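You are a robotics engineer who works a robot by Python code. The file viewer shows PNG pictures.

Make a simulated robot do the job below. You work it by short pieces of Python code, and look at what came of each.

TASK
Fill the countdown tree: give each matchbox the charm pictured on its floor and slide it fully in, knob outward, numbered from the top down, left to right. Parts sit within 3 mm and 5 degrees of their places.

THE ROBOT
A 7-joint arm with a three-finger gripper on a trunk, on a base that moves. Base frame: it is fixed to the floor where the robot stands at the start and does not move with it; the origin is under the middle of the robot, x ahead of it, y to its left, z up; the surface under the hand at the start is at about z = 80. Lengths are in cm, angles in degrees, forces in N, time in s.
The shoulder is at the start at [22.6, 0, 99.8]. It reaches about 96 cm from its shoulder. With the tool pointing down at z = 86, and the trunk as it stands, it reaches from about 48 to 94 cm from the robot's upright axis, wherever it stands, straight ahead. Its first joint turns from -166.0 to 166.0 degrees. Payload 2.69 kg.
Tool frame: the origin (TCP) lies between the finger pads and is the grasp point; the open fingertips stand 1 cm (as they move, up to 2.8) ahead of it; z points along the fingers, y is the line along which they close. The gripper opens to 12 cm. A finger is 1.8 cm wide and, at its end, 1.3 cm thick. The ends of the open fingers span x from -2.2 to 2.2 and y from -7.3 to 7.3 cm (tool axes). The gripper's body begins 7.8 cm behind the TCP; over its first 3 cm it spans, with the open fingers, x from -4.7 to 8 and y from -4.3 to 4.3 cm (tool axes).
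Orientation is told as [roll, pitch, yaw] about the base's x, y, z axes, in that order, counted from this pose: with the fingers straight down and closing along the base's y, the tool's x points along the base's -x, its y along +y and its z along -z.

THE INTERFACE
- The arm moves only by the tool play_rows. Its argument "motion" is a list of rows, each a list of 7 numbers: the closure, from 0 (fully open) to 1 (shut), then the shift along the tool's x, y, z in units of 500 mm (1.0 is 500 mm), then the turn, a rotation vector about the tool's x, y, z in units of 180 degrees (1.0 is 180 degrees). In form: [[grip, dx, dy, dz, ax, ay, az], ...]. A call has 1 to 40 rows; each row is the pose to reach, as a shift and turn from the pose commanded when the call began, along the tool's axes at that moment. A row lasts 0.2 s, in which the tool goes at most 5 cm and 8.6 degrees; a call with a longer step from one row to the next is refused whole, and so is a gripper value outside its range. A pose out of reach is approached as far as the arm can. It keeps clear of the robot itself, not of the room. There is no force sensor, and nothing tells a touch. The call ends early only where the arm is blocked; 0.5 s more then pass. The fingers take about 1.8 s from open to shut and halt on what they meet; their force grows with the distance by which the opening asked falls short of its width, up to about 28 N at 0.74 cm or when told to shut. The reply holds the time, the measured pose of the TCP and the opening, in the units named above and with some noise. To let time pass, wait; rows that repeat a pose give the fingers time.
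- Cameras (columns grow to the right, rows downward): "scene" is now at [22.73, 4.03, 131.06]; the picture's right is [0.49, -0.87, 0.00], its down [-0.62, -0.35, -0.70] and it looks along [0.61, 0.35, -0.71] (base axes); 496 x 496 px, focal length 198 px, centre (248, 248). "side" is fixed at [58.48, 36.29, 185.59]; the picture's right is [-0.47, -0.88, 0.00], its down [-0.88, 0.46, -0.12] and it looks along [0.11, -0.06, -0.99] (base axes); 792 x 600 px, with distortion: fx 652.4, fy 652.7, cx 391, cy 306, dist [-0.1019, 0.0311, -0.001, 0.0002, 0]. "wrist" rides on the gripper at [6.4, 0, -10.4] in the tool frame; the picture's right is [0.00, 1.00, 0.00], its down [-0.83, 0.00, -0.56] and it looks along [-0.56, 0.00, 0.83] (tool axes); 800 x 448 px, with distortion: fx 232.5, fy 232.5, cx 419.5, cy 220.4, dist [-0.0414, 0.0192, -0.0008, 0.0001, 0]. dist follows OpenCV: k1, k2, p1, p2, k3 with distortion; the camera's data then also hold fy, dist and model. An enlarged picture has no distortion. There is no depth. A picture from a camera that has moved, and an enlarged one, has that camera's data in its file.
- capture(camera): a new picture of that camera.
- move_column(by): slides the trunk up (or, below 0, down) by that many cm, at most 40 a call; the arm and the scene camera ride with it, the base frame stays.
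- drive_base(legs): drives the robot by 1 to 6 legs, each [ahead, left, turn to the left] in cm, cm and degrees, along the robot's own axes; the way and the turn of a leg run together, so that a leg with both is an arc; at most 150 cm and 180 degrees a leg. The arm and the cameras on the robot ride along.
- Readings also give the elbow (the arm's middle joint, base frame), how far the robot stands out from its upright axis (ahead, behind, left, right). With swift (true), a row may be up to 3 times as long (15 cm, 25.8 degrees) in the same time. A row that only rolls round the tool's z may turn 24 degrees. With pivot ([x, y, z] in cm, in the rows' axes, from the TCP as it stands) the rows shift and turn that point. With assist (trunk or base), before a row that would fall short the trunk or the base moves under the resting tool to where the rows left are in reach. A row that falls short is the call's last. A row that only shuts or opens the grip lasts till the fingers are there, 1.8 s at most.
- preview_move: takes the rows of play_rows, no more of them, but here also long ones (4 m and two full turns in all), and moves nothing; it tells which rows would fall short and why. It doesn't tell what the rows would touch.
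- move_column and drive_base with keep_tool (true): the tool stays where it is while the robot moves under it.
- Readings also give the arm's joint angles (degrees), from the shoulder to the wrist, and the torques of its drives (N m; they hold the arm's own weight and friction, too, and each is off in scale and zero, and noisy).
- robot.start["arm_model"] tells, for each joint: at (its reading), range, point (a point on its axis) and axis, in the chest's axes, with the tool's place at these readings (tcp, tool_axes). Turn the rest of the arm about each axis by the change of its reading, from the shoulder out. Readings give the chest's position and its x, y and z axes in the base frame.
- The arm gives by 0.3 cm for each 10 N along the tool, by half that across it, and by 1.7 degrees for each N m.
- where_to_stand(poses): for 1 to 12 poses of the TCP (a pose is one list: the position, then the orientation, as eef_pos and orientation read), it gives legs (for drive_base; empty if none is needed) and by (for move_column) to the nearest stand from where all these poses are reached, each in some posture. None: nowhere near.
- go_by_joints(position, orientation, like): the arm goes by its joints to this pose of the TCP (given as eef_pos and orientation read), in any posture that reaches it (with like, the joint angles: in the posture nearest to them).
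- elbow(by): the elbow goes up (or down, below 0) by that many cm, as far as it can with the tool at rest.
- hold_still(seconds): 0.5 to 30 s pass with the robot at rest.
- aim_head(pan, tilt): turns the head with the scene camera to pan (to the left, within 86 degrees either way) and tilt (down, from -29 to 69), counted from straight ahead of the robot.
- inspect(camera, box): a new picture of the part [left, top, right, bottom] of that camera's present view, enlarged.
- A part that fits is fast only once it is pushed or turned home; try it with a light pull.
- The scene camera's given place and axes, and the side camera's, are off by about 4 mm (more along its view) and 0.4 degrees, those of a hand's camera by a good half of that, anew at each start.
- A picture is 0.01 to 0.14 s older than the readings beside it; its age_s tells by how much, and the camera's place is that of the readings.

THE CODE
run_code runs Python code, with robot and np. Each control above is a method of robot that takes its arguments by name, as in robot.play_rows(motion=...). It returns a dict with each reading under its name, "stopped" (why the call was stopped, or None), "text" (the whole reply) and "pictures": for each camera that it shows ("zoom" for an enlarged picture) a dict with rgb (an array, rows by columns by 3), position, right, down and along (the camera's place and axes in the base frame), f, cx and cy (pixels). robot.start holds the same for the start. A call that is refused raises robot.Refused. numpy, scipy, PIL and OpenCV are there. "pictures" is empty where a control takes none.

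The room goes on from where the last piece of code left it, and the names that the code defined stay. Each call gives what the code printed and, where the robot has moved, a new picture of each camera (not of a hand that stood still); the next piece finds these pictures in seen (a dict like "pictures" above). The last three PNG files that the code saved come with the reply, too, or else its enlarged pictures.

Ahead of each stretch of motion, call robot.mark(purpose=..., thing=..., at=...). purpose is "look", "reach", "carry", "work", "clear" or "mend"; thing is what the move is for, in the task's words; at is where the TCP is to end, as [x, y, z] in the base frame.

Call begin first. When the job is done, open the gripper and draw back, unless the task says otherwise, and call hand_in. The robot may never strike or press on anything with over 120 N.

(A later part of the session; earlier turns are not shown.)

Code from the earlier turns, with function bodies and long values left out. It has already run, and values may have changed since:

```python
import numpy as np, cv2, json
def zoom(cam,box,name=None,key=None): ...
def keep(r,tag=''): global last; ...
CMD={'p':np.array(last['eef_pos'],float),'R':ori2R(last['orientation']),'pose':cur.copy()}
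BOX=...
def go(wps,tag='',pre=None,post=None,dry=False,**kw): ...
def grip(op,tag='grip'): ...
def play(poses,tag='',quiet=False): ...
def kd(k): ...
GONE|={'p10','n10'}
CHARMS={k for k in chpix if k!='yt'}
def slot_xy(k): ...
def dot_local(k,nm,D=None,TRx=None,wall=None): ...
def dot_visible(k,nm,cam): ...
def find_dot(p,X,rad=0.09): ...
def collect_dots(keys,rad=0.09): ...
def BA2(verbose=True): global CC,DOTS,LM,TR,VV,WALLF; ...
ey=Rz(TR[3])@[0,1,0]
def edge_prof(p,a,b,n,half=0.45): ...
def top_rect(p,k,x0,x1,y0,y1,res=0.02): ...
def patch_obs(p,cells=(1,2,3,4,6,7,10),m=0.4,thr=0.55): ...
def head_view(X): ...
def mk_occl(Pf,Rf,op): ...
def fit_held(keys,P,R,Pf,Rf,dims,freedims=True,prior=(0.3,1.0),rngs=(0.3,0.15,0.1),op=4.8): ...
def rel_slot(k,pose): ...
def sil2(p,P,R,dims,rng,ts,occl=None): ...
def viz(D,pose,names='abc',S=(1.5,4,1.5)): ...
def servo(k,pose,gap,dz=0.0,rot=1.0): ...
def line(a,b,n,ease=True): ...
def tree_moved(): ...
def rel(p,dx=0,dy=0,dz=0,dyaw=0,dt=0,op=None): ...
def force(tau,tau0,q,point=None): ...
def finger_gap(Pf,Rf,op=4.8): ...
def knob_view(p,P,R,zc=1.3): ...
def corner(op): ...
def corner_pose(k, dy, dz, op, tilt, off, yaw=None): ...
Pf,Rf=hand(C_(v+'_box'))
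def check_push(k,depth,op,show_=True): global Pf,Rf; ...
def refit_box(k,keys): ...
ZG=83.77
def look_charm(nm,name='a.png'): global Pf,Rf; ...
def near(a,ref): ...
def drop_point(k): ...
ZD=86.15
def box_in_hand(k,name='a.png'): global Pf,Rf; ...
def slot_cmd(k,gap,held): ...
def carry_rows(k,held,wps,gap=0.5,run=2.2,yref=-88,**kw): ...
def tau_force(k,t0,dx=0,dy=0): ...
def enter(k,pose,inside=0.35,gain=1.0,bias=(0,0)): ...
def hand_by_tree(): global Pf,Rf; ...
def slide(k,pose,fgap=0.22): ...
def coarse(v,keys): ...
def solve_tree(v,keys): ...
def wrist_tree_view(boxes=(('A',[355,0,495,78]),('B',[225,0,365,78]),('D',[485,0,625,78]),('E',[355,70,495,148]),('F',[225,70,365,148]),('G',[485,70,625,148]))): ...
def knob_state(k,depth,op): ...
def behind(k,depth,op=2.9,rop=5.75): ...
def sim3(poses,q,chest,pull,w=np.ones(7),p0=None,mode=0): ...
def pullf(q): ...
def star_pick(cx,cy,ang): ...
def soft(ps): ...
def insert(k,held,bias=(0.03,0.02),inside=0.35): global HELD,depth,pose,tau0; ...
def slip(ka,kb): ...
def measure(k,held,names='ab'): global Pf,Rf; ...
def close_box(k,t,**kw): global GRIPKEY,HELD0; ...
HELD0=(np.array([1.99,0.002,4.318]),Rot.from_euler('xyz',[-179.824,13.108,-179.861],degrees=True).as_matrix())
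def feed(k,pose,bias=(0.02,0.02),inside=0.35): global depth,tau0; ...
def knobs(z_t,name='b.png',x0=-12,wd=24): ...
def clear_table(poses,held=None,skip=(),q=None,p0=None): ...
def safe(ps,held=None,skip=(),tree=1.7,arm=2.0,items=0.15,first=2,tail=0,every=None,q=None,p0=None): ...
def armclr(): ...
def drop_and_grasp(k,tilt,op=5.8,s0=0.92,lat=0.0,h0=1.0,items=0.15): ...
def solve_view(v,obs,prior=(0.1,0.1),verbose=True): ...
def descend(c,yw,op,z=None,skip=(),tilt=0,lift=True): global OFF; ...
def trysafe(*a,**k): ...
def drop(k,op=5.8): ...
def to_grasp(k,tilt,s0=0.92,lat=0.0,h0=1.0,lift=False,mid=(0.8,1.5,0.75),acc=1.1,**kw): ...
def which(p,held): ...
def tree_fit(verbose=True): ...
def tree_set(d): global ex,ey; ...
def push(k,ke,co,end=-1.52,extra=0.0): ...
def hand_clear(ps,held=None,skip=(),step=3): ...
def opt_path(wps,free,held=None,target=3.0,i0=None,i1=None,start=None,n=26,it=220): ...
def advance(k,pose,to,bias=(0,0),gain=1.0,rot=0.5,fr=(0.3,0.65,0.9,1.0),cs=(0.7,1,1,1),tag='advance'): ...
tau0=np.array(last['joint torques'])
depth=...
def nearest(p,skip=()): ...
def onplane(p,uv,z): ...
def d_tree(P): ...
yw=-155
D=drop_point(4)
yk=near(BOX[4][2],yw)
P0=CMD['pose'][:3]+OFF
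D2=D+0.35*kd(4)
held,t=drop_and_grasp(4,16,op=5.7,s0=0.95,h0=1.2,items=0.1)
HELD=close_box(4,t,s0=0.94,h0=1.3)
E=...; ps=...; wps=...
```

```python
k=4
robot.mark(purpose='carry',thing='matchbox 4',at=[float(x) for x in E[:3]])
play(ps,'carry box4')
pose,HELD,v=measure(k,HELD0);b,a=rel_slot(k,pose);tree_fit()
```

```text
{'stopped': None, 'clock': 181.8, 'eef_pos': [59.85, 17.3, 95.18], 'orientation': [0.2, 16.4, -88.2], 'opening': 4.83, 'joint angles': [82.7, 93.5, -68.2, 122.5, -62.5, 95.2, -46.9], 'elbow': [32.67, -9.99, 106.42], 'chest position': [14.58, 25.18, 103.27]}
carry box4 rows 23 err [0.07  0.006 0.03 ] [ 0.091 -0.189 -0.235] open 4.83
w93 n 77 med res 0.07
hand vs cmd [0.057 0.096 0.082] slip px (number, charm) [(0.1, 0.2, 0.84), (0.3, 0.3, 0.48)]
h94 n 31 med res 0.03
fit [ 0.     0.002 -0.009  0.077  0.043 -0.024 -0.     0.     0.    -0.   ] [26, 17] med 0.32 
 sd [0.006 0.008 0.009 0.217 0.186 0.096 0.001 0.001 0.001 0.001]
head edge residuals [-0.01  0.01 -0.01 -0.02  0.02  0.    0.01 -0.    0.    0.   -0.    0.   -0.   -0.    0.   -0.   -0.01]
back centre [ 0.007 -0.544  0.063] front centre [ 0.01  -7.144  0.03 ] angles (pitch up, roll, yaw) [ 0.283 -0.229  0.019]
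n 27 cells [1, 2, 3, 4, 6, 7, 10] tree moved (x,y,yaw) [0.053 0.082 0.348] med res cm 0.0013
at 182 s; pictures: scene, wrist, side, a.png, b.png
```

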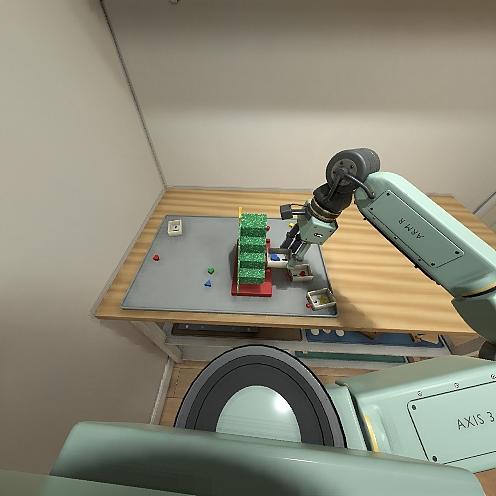

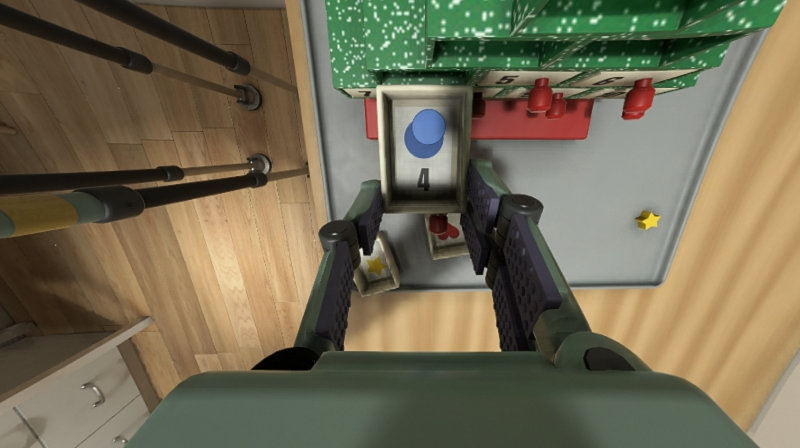

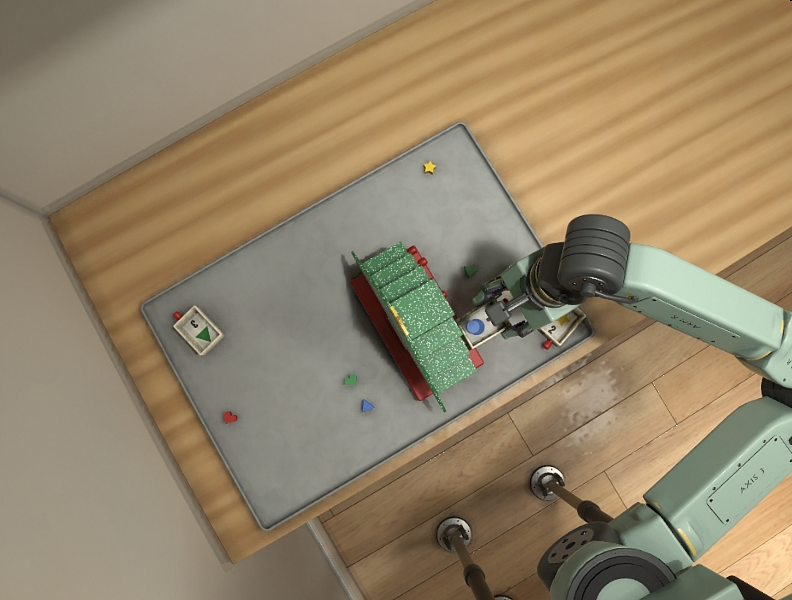

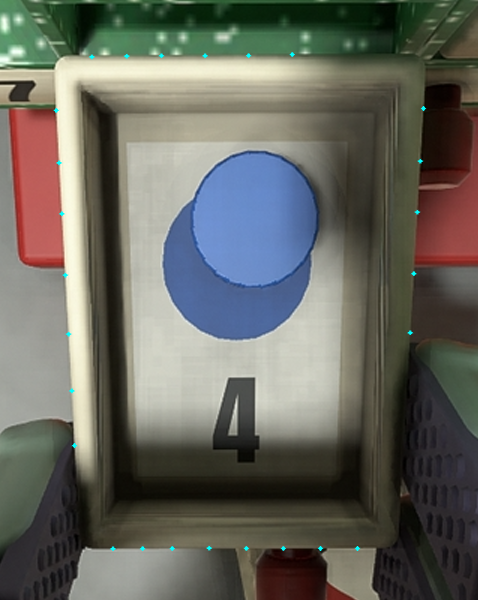

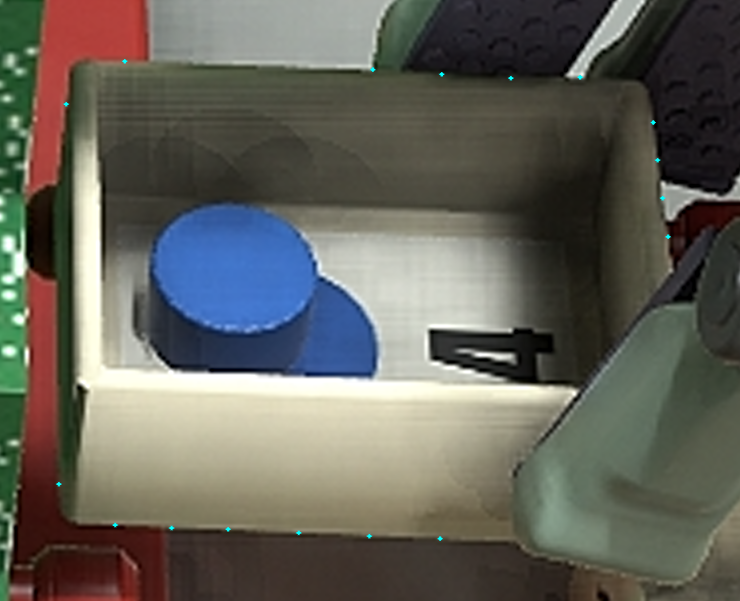

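```python
def feed2(k,pose,bias=(0,0)):
    global depth,tau0
    tau0=np.array(last['joint torques'])
    advance(k,pose,-0.1,bias=bias);F=tau_force(k,tau0)
    pose,H2,v=measure(k,HELD0);b,a=rel_slot(k,pose)
    assert abs(b[0])<0.12 and abs(b[2])<0.1 and np.abs(a).max()<0.8
    advance(k,pose,0.25,bias=(0.25*b[0],0.25*b[2]),fr=(0.15,0.45,0.8,1.0),cs=(0.8,1,1,1),tag='enter');F=tau_force(k,tau0)
    pose,H2,v=measure(k,HELD0);b,a=rel_slot(k,pose)
    assert b[1]>0.17 and abs(F[1])<2 and abs(b[0])<0.075
    depth=slide(k,pose);F=tau_force(k,tau0);print('depth',depth);tree_fit()
feed2(4,pose,bias=(0.0,0.02))
```

```text
back centre [ 0.007 -0.544  0.063] front centre [ 0.01  -7.144  0.03 ] angles (pitch up, roll, yaw) [ 0.283 -0.229  0.019]
{'stopped': None, 'clock': 183.1, 'eef_pos': [59.78, 17.87, 94.92], 'orientation': [0.2, 16.4, -88.2], 'opening': 4.83, 'joint angles': [82.3, 93.5, -68.4, 123.0, -62.7, 94.7, -46.2], 'elbow': [32.87, -10.09, 106.83], 'chest position': [14.58, 25.18, 103.27]}
advance4 rows 4 err [ 0.025  0.126 -0.204] [ 0.232 -0.184 -0.225] open 4.83
force [ 0.4  0.5 -1.8]
w95 n 74 med res 0.06
hand vs cmd [ 0.071  0.186 -0.114] slip px (number, charm) [(0.1, 0.2, 0.84), (0.3, 0.3, 0.48)]
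h96 n 31 med res 0.11
fit [-0.004 -0.001 -0.     0.013  0.046 -0.069 -0.     0.     0.    -0.   ] [20, 14] med 0.21 
 sd [0.007 0.007 0.011 0.185 0.187 0.098 0.001 0.001 0.001 0.001]
head edge residuals [-0.   -0.   -0.01 -0.04  0.   -0.    0.01  0.   -0.    0.    0.01  0.01  0.    0.  ]
back centre [ 0.015  0.    -0.148] front centre [ 0.015 -6.599 -0.184] angles (pitch up, roll, yaw) [ 0.315 -0.165  0.001]
Traceback (most recent call last):
  File "code128", line 11, in <module>
    feed2(4,pose,bias=(0.0,0.02))
    ~~~~~^^^^^^^^^^^^^^^^^^^^^^^^
  File "code128", line 6, in feed2
    assert abs(b[0])<0.12 and abs(b[2])<0.1 and np.abs(a).max()<0.8
           ^^^^^^^^^^^^^^^^^^^^^^^^^^^^^^^^^^^^^^^^^^^^^^^^^^^^^^^^
AssertionError
at 183 s; pictures: scene, wrist, side, a.png, b.png
```

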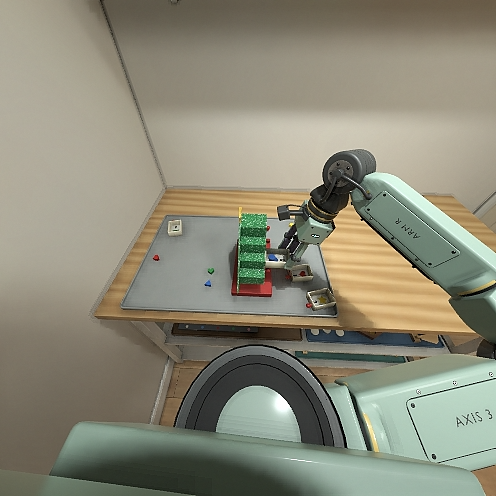

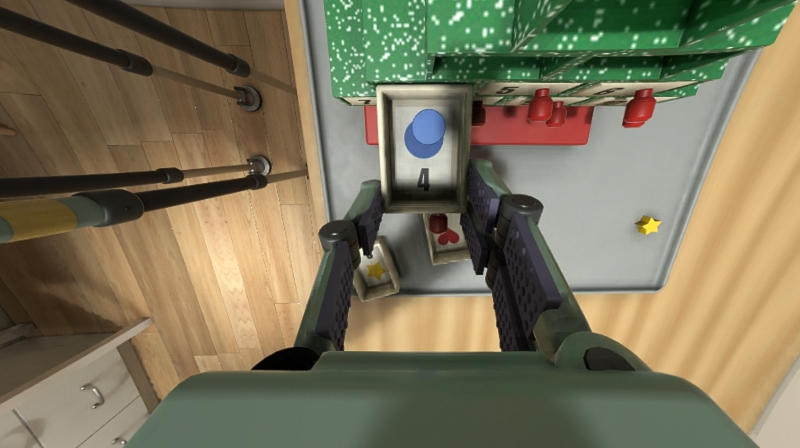

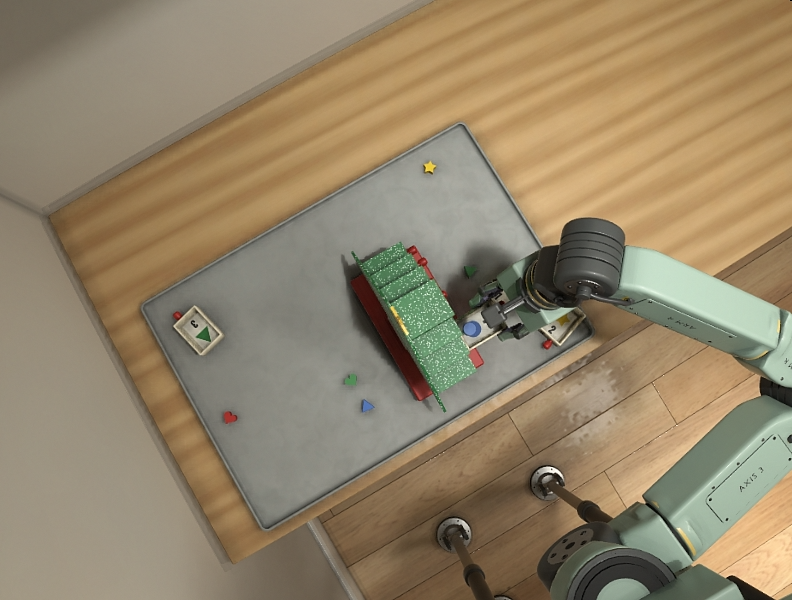

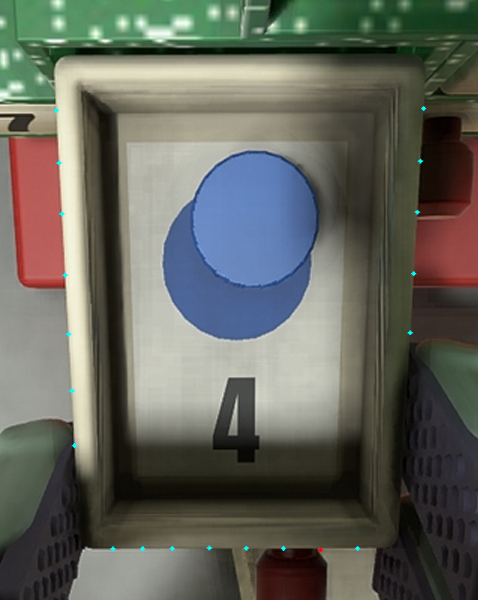

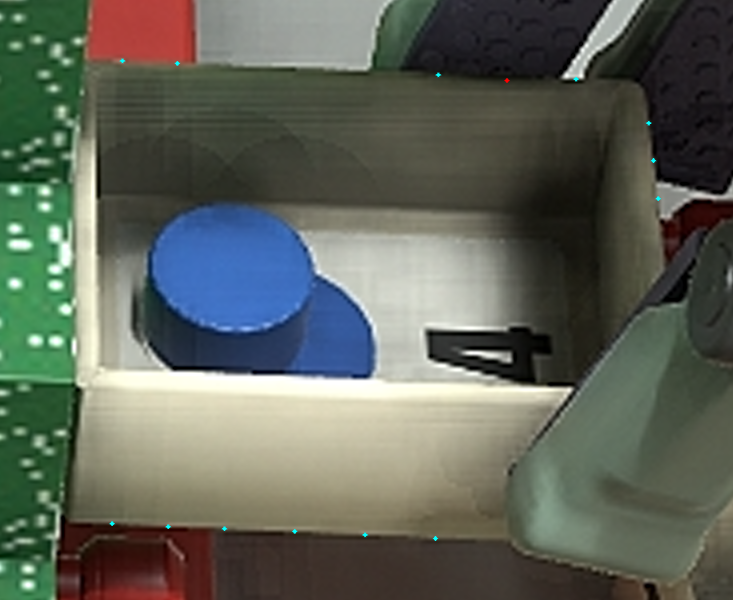

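```python
p0=CMD['pose'].copy()
play([rel(p0,-0.005,0.0,0.08,dt=-0.05)],'trim4');F=tau_force(4,tau0)
pose,H2,v=measure(4,HELD0);b,a=rel_slot(4,pose)
```

```text
{'stopped': None, 'clock': 183.6, 'eef_pos': [59.84, 17.91, 95.09], 'orientation': [0.2, 16.4, -88.2], 'opening': 4.83, 'joint angles': [82.2, 93.6, -68.3, 122.8, -62.5, 94.8, -46.1], 'elbow': [32.65, -10.49, 106.78], 'chest position': [14.58, 25.18, 103.27]}
trim4 rows 1 err [ 0.09   0.166 -0.114] [ 0.282 -0.183 -0.225] open 4.83
force [ 0.2 -0.2 -0.1]
w97 n 77 med res 0.07
hand vs cmd [ 0.079  0.185 -0.079] slip px (number, charm) [(0.1, 0.2, 0.84), (0.3, 0.3, 0.48)]
h98 n 31 med res 0.06
fit [-0.003 -0.     0.     0.035 -0.    -0.049 -0.     0.     0.    -0.   ] [20, 13] med 0.24 
 sd [0.007 0.008 0.011 0.193 0.18  0.098 0.001 0.001 0.001 0.001]
head edge residuals [-0.   -0.   -0.02  0.01  0.01  0.    0.01  0.   -0.    0.    0.01  0.01  0.01]
back centre [ 0.02   0.    -0.031] front centre [ 0.02  -6.599 -0.065] angles (pitch up, roll, yaw) [ 0.296 -0.189  0.001]
at 184 s; pictures: scene, wrist, side, a.png, b.png
```

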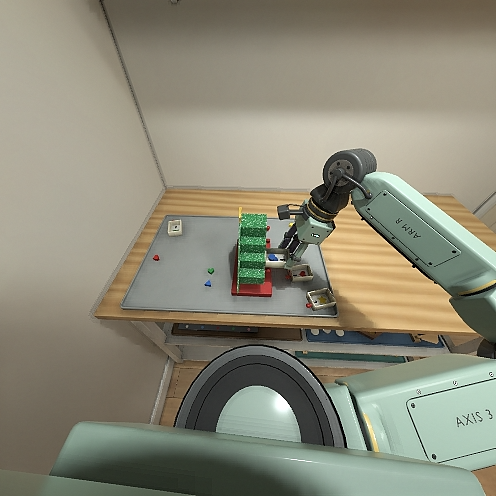

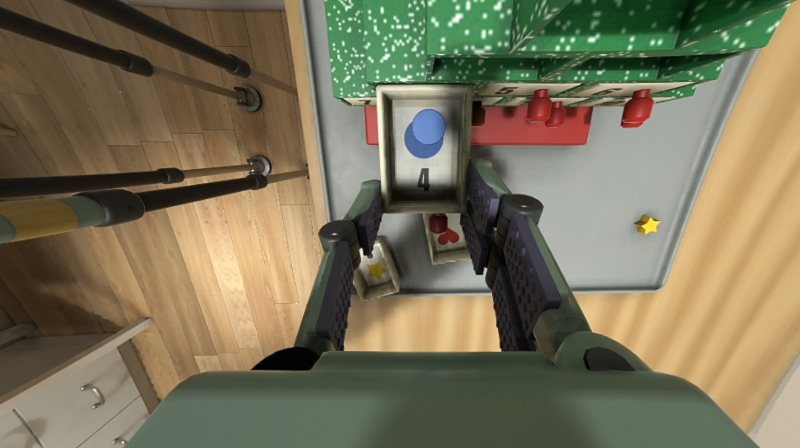

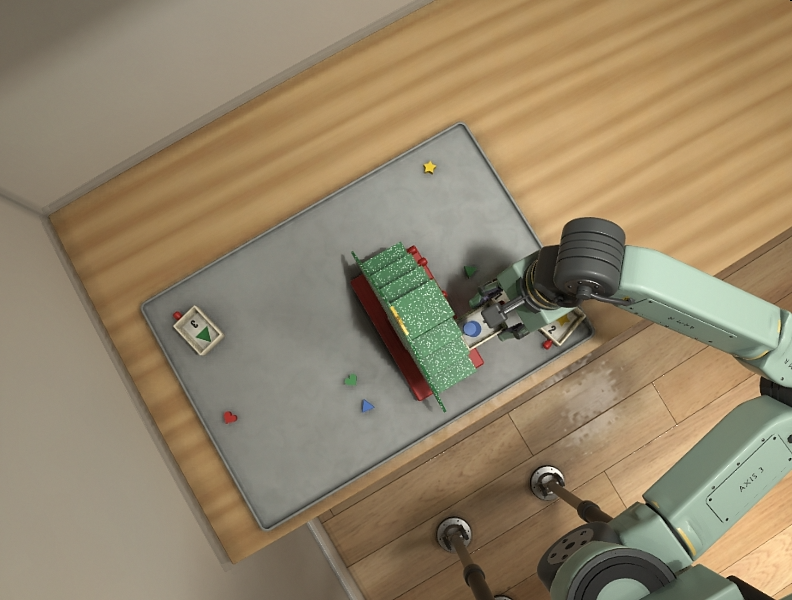

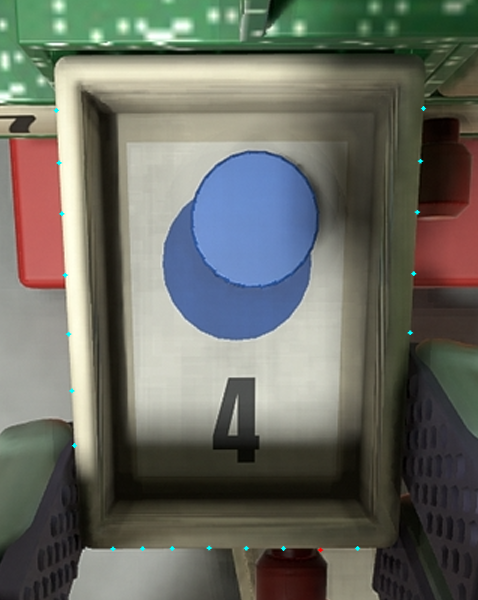

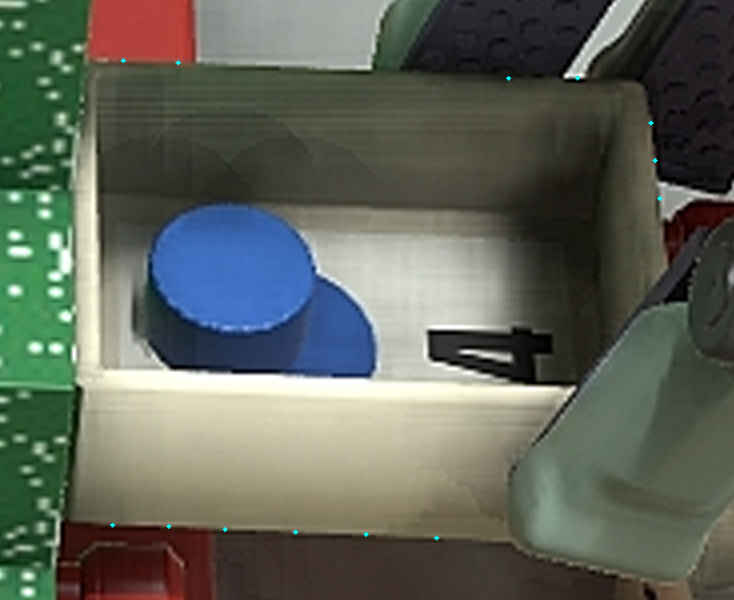

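```python
def slide(k,pose,fgap=0.22):
    p0=CMD['pose'].copy();b,a=rel_slot(k,pose);adv=finger_gap(Pf,Rf)-fgap
    h=Pf-CMD['p'];dx=-b[0]+0.4*(h[0]-0.03);dz=-b[2]+0.5*(h[2]-0.04)   # the arm's lag evens out on a longer move
    rows=line(p0,rel(p0,0,adv,0),5)
    for i in range(5): rows[i]=rel(rows[i],dx*min(1,(i+1)/3),0,dz*min(1,(i+1)/3))
    play(rows,'slide%d'%k);return b[1]+adv-0.04
def feed3(k,pose,bias=(0,0)):
    global depth
    advance(k,pose,0.26,bias=bias,fr=(0.2,0.55,0.85,1.0),cs=(0.8,1,1,1),tag='enter');F=tau_force(k,tau0)
    pose,H2,v=measure(k,HELD0);b,a=rel_slot(k,pose)
    assert b[1]>0.17 and abs(F[1])<2 and abs(b[0])<0.075 and abs(b[2])<0.09
    depth=slide(k,pose);F=tau_force(k,tau0);print('depth',depth);tree_fit()
feed3(4,pose,bias=(0.01,-0.02))
```

```text
back centre [ 0.02   0.    -0.031] front centre [ 0.02  -6.599 -0.065] angles (pitch up, roll, yaw) [ 0.296 -0.189  0.001]
{'stopped': None, 'clock': 184.8, 'eef_pos': [59.68, 18.21, 95.18], 'orientation': [0.0, 16.1, -88.1], 'opening': 4.83, 'joint angles': [82.0, 93.9, -68.3, 123.3, -62.6, 94.6, -45.5], 'elbow': [33.11, -9.78, 107.25], 'chest position': [14.58, 25.18, 103.27]}
enter4 rows 4 err [-0.05   0.201 -0.052] [ 0.124  0.004 -0.069] open 4.83
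force [ 0.2 -0.3  0.3]
w99 n 78 med res 0.09
hand vs cmd [ 0.009  0.21  -0.05 ] slip px (number, charm) [(0.1, 0.2, 0.86), (0.3, 0.3, 0.47)]
h100 n 30 med res 0.03
fit [-0.003  0.001 -0.     0.035  0.013 -0.072 -0.     0.     0.    -0.   ] [19, 12] med 0.24 
 sd [0.007 0.008 0.012 0.194 0.183 0.105 0.001 0.001 0.001 0.001]
head edge residuals [-0.   -0.02  0.01  0.01  0.    0.01 -0.01  0.    0.01  0.01  0.    0.01]
back centre [-0.047  0.271 -0.031] front centre [-0.057 -6.328 -0.009] angles (pitch up, roll, yaw) [-0.19  -0.226 -0.085]
back centre [-0.047  0.271 -0.031] front centre [-0.057 -6.328 -0.009] angles (pitch up, roll, yaw) [-0.19  -0.226 -0.085]
{'stopped': None, 'clock': 186.1, 'eef_pos': [59.69, 21.28, 95.21], 'orientation': [0.1, 15.9, -88.1], 'opening': 4.83, 'joint angles': [78.7, 95.2, -68.2, 125.1, -62.3, 92.5, -40.7], 'elbow': [34.91, -9.69, 107.84], 'chest position': [14.58, 25.18, 103.27]}
slide4 rows 5 err [ 0.043  0.12  -0.008] [-0.073 -0.099 -0.096] open 4.83
force [-0.4  0.2 -0.9]
depth 3.38226111496964
n 27 cells [1, 2, 3, 4, 6, 7, 10] tree moved (x,y,yaw) [0.053 0.083 0.347] med res cm 0.0012
at 186 s; pictures: scene, wrist, side, a.png, b.png
```

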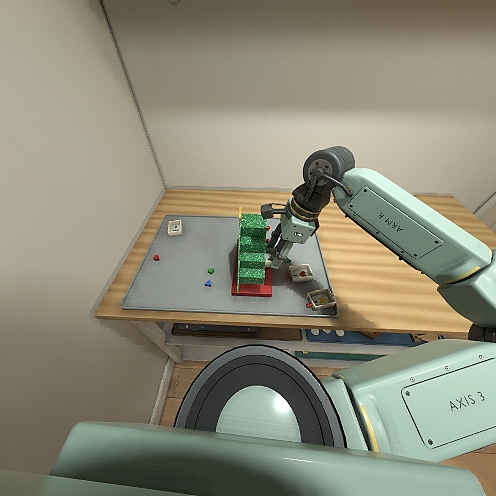

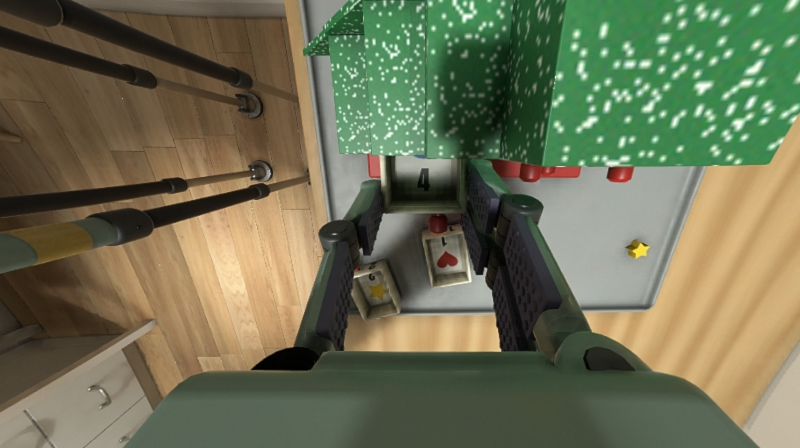

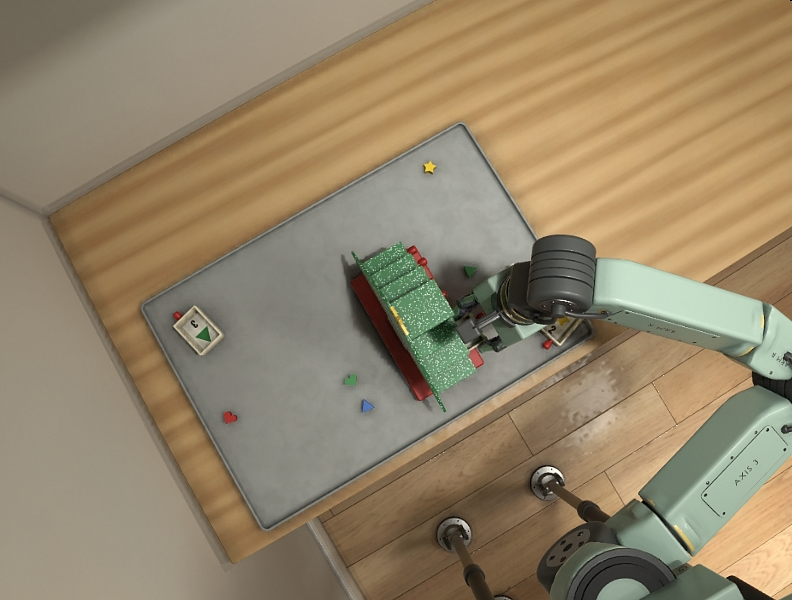

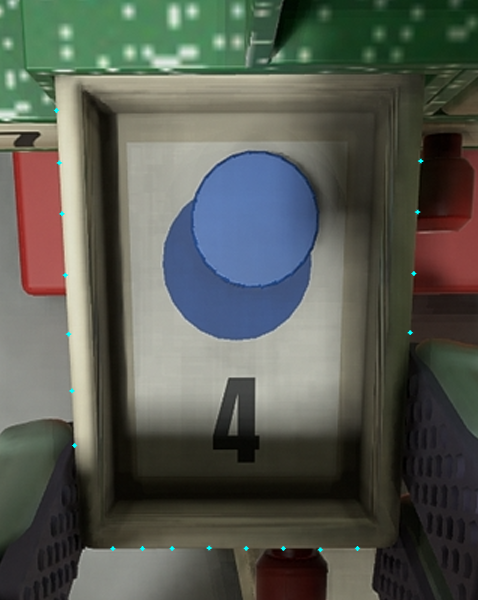

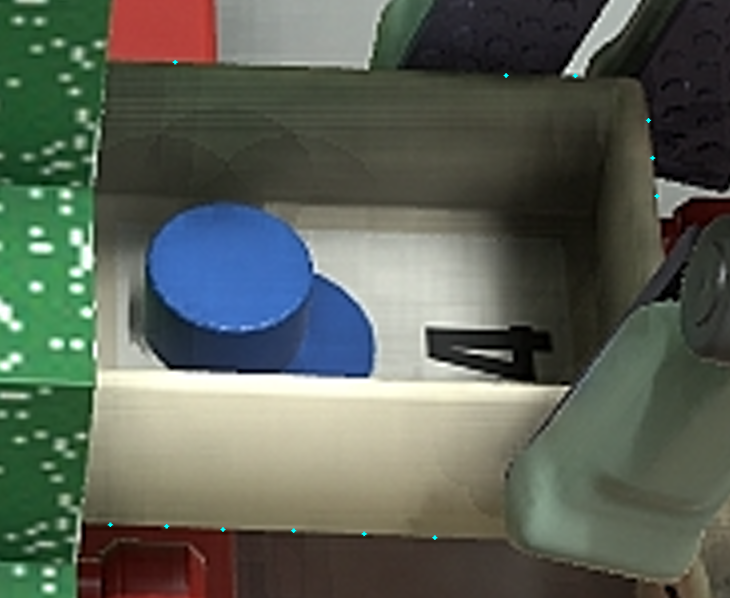

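```python
ke,co=behind(4,depth)
push(4,ke,co,end=-1.53,extra=0.05)
knobs(slot_xy(4)[1]);zoom('wrist',[380,100,700,220],'c.png');
```

```text
{'stopped': None, 'clock': 188.4, 'eef_pos': [58.61, 16.07, 94.05], 'orientation': [0.2, 16.2, -88.1], 'opening': 2.82, 'joint angles': [85.6, 91.8, -68.8, 124.4, -63.7, 95.6, -48.3], 'elbow': [30.76, -10.57, 105.6], 'chest position': [14.58, 25.18, 103.27]}
behind4 rows 8 err [0.015 0.055 0.084] [ 0.23  -0.185 -0.124] open 2.82
w101 n 31 med res 0.06
hand vs cmd [0.029 0.164 0.124]
h102 n 31 med res 0.1
fit [-0.012  0.017  0.007  0.176 -1.558  0.309 -0.    -0.     0.     0.   ] [18, 14] med 0.4 
 sd [0.011 0.021 0.019 0.524 0.473 0.224 0.001 0.001 0.001 0.001]
knob end [ 0.939 -4.784 -0.022] corner [ 0.901 -5.329 -0.551]
nominal corner [ 0.899 -5.358 -0.64 ]
{'stopped': None, 'clock': 190.2, 'eef_pos': [58.66, 19.96, 94.18], 'orientation': [0.1, 16.2, -88.2], 'opening': 2.82, 'joint angles': [81.7, 93.3, -68.7, 126.8, -63.2, 93.0, -42.3], 'elbow': [33.13, -10.04, 106.42], 'chest position': [14.58, 25.15, 103.27]}
push4 rows 8 err [0.173 0.119 0.014] [ 0.227 -0.089 -0.196] open 2.82
force [-0.1 -2.  -0.1]
w103 n 85 med res 0.1
hand vs cmd [0.175 0.127 0.069]
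corner [ 1.088 -1.549 -0.413]
n 26 cells [1, 2, 3, 4, 6, 7, 10] tree moved (x,y,yaw) [0.054 0.084 0.346] med res cm 0.0014
at 190 s; pictures: scene, wrist, side, a.png, b.png, c.png
```

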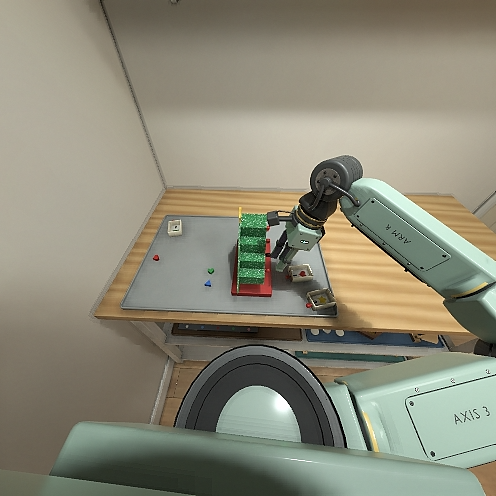

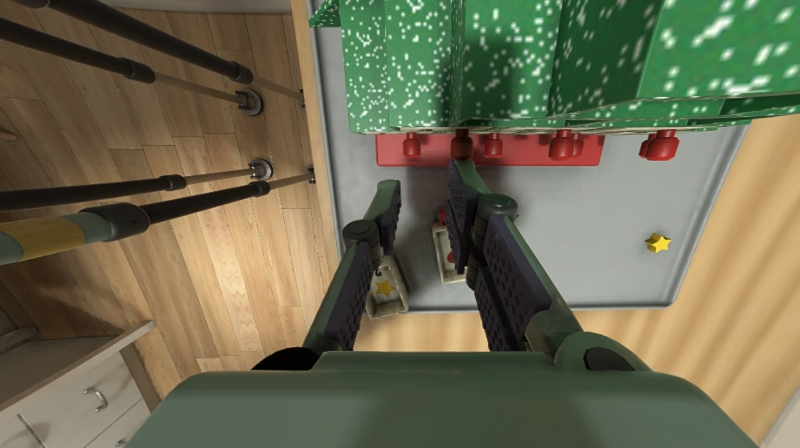

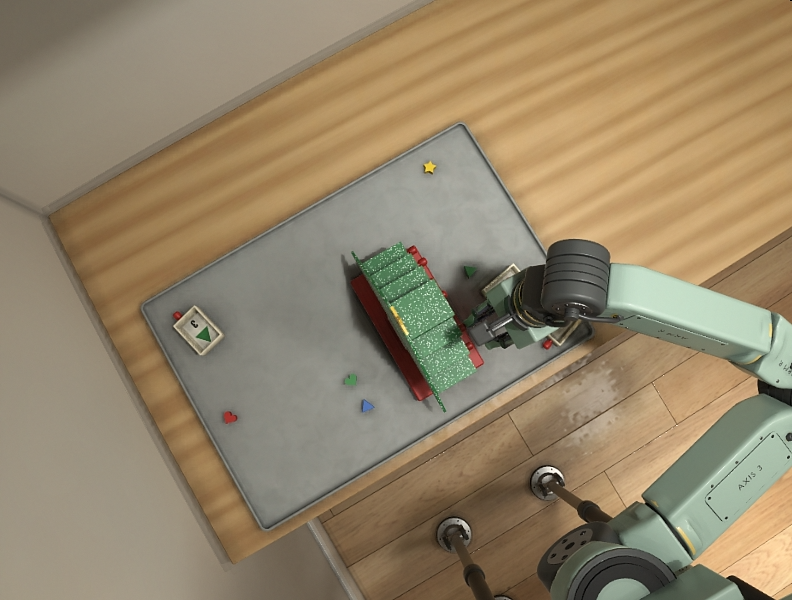

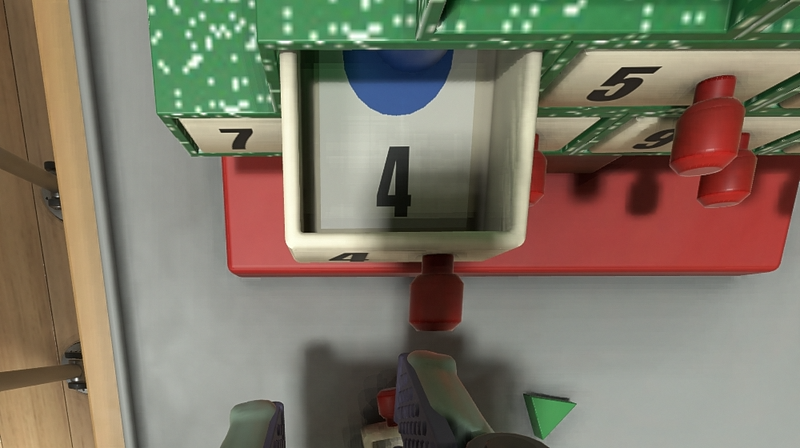

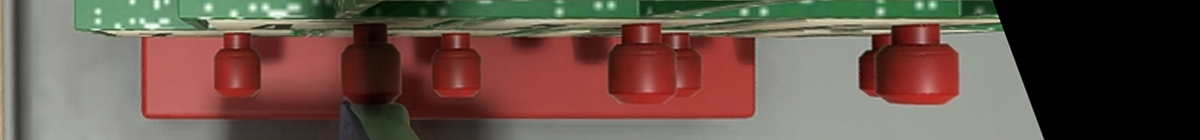

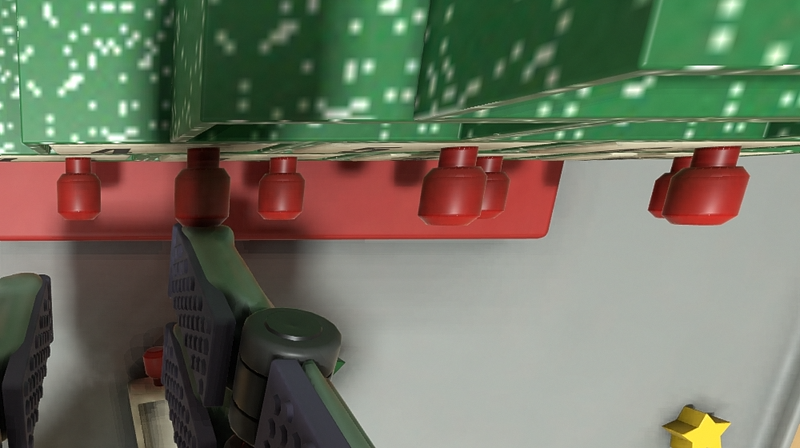

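```python
OFF=np.array([0.08,0.13,0.05]);p0=CMD['pose'].copy();P0=p0[:3]+OFF
c=np.array([68.26,16.01]);yw=-6.7
for wps in ([[*(P0-2*ey+[0,0,0.5]),p0[3],14,2.9],[63,15,94,-62,8,2.8],[67.6,15.2,90.5,-20,1,2.7],[c[0],c[1],86.5,yw,0,2.7],[c[0],c[1],ZG,yw,0,2.7]],
            [[*(P0-2*ey+[0,0,0.5]),p0[3],15,2.9],[62.5,14.5,94.5,-62,9,2.8],[67.6,14.8,91,-20,1,2.7],[c[0],c[1]-0.05,86.5,yw,0,2.7],[c[0],c[1],ZG,yw,0,2.7]],):
    ps=soft(go(wps,dry=True,acc=1.2));print(len(ps));Q=trysafe(ps,first=3,tree=1.7,skip=('gt',))
print(np.round(ps[:,:5],1))
```

```text
17
tree  -0.0 1.0 2.5 3.6 4.3 4.2 4.0 3.8 3.8 3.8 3.8 3.8 3.4 2.2 2.2 2.2 2.2 
items 8.3 8.3 8.3 8.2 8.0 7.8 7.6 7.2 6.7 6.0 5.2 4.1 2.8 1.8 1.8 1.8 1.8 
arm   9.9 9.9 9.9 9.9 9.9 9.9 9.9 9.9 9.9 9.9 9.9 9.9 8.6 6.3 5.0 4.7 4.6 
mat 0.46 wall 44.7 q end [  69.   92.  -85.  115.  -86.   94. -128.] j7 [-128.  -43.] j4max 127
17
tree  -0.0 1.0 2.6 3.8 4.5 5.0 4.8 4.7 4.6 4.3 4.2 4.1 3.6 2.3 2.2 2.2 2.2 
items 8.3 8.3 8.3 8.3 8.3 8.3 8.1 7.9 7.3 6.6 5.7 4.5 2.9 1.8 1.8 1.8 1.8 
arm   9.9 9.9 9.9 9.9 9.9 9.9 9.9 9.9 9.9 9.9 9.9 9.9 8.8 6.3 5.0 4.7 4.6 
mat 0.46 wall 44.7 q end [  70.   92.  -85.  115.  -86.   93. -128.] j7 [-128.  -43.] j4max 126
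[[ 58.5  19.3  94.3 -88.   15.8]
 [ 58.6  17.8  94.7 -88.   14.9]
 [ 59.3  16.1  94.6 -83.9  13. ]
 [ 60.3  15.2  94.6 -77.1  11.6]
 [ 61.4  14.6  94.5 -69.5  10.4]
 [ 62.4  14.4  94.4 -61.9   9. ]
 [ 63.5  14.4  94.2 -54.3   7.3]
 [ 64.6  14.4  93.8 -46.7   5.7]
 [ 65.6  14.5  93.2 -39.2   4. ]
 [ 66.5  14.5  92.5 -31.6   2.6]
 [ 67.2  14.6  91.5 -23.9   1.5]
 [ 67.7  14.9  90.3 -16.2   0.7]
 [ 68.1  15.5  88.4  -9.3   0.2]
 [ 68.2  15.8  85.9  -6.7   0. ]
 [ 68.2  15.9  84.3  -6.7   0. ]
 [ 68.2  15.9  83.9  -6.7   0. ]
 [ 68.2  15.9  83.7  -6.7   0. ]]
at 190 s; pictures: none, as the robot has not moved
```

```python
robot.mark(purpose='reach',thing='green triangle charm',at=[float(c[0]),float(c[1]),ZG])
play(ps,'to gt');armclr();look_charm('gt');print(Pf-CMD['p'],Rf.T@(np.r_[c,81.09]-Pf))
```

```text
{'stopped': None, 'clock': 194.0, 'eef_pos': [68.32, 15.91, 83.78], 'orientation': [0.2, -0.3, -6.6], 'opening': 2.68, 'joint angles': [69.6, 94.3, -86.5, 114.7, -84.7, 91.2, -128.1], 'elbow': [40.48, -7.43, 106.38], 'chest position': [14.64, 25.17, 103.02]}
to gt rows 17 err [0.14 0.03 0.06] [ 0.164 -0.321  0.101] open 2.68
arm clearance 4.6
w104 ['n1', 'p1', 'gt'] rms 0.72 
  hand [68.272 15.95  83.78 ] [-0.042  0.154 -6.466] vs given [0.113 0.142 0.053] vs cmd [0.092 0.07  0.06 ] [-0.024  0.158  0.234]
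charm centre in tool axes [-0.016  0.31   2.692] tip z 80.96553705866253
[0.092 0.07  0.06 ] [0.012 0.061 2.69 ]
at 194 s; pictures: scene, wrist, side, a.png
```

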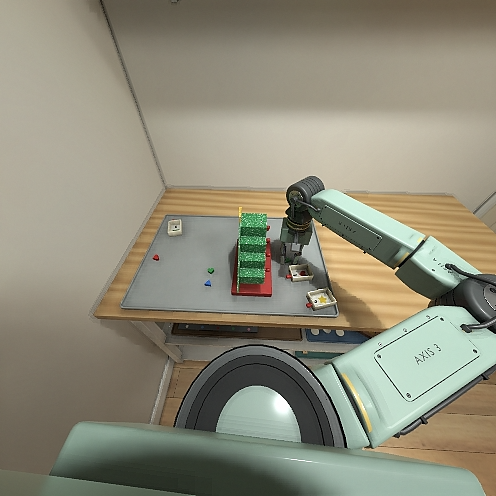

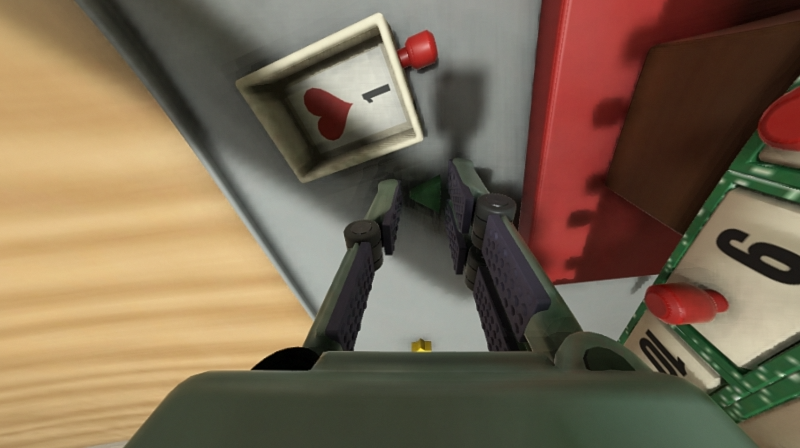

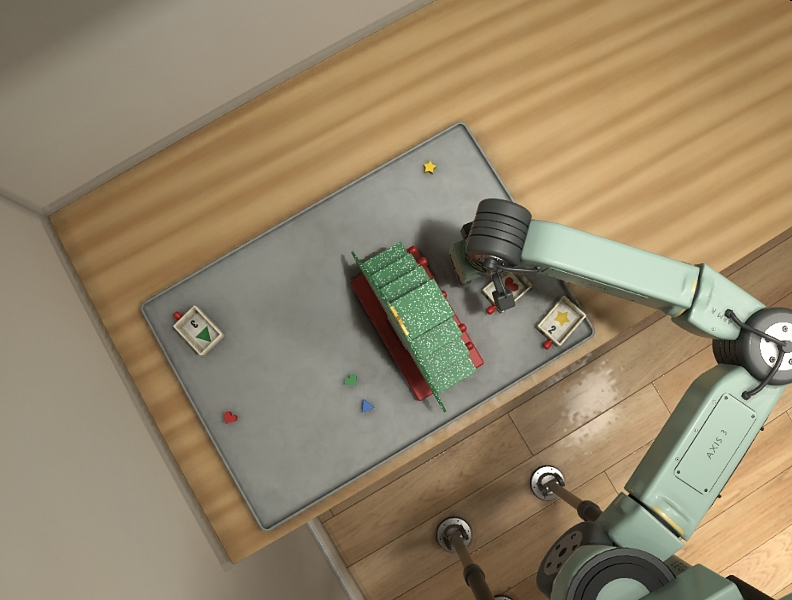

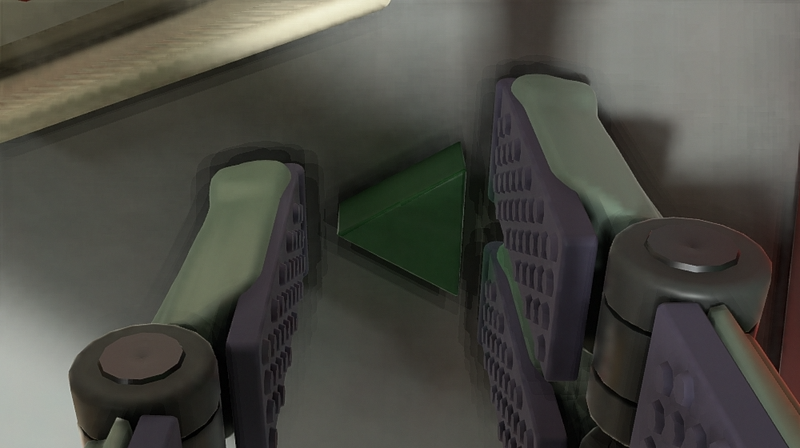

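```python
grip(1.3);GONE.add('gt');CHARMS.discard('gt');assert 1.5<last['opening']<2.0
OFF=np.array([0.12,0.14,0.02]);P0=CMD['pose'][:3]+OFF
D=drop_point(3);yk=near(BOX[3][2],yw);print(D,yk)
for wps in ([[P0[0]+0.4,P0[1],88,yw,0,1.3],[75.5,18,96,-4,0,1.3],[81.5,30,99,3,0,1.3],[81,47,97.5,12,0,1.3],[D[0],D[1]-0.3,93,yk,0,1.3]],
            [[P0[0]+0.4,P0[1],88,yw,0,1.3],[75.5,18,96,-4,0,1.3],[81.5,30,99,3,0,1.3],[81,47,96,12,0,1.3],[D[0]+0.1,D[1]-1.2,89.5,yk,0,1.3],[D[0],D[1],ZD,yk,0,1.3]],):
    ps=soft(go(wps,dry=True,acc=1.2));print(len(ps));Q=trysafe(ps,arm=1.5,tree=2.0)
```

```text
{'stopped': None, 'clock': 195.3, 'eef_pos': [68.33, 15.91, 83.78], 'orientation': [0.2, -0.3, -6.6], 'opening': 1.87, 'joint angles': [69.6, 94.3, -86.5, 114.7, -84.7, 91.2, -128.1], 'elbow': [40.48, -7.43, 106.38], 'chest position': [14.64, 25.17, 103.02]}
grip rows 1 err [0.15 0.03 0.06] [ 0.164 -0.321  0.101] open 1.87
[78.8   58.903 80.5  ] 16.891529761954885
19
tree  2.2 2.2 2.8 3.4 3.7 3.0 3.4 4.7 4.9 5.1 6.3 8.1 9.9 9.9 9.9 9.9 9.9 9.9 9.9 
items 1.7 1.8 2.5 5.4 9.3 9.9 9.9 9.9 9.9 9.9 9.9 9.9 9.9 9.9 9.3 8.1 7.4 7.2 7.1 
arm   4.9 6.2 8.7 9.9 9.9 9.9 9.9 9.9 9.9 9.9 9.9 9.6 7.9 5.5 3.8 2.8 2.4 2.3 2.3 
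mat 0.74 wall 7.5 q end [   1.  104.  -90.   64.  -77.   96. -134.] j7 [-139. -128.] j4max 115
20
tree  2.2 2.2 2.7 3.4 3.7 3.0 3.4 4.7 5.0 5.0 6.1 7.8 9.9 9.9 9.9 9.9 9.9 9.9 9.9 9.9 
items 1.7 1.8 2.5 5.4 9.3 9.9 9.9 9.9 9.9 9.9 9.9 9.9 9.9 9.8 7.0 4.6 2.4 0.8 0.4 0.3 
arm   4.9 6.2 8.7 9.9 9.9 9.9 9.9 9.9 9.9 9.9 9.9 9.4 7.3 5.5 3.3 1.3 0.1 0.1 0.0 -0.0 
mat 0.74 wall 7.2 q end [   2.   99.  -93.   67.  -80.   91. -132.] j7 [-139. -128.] j4max 115
NOT SAFE
at 195 s; pictures: scene, wrist, side
```

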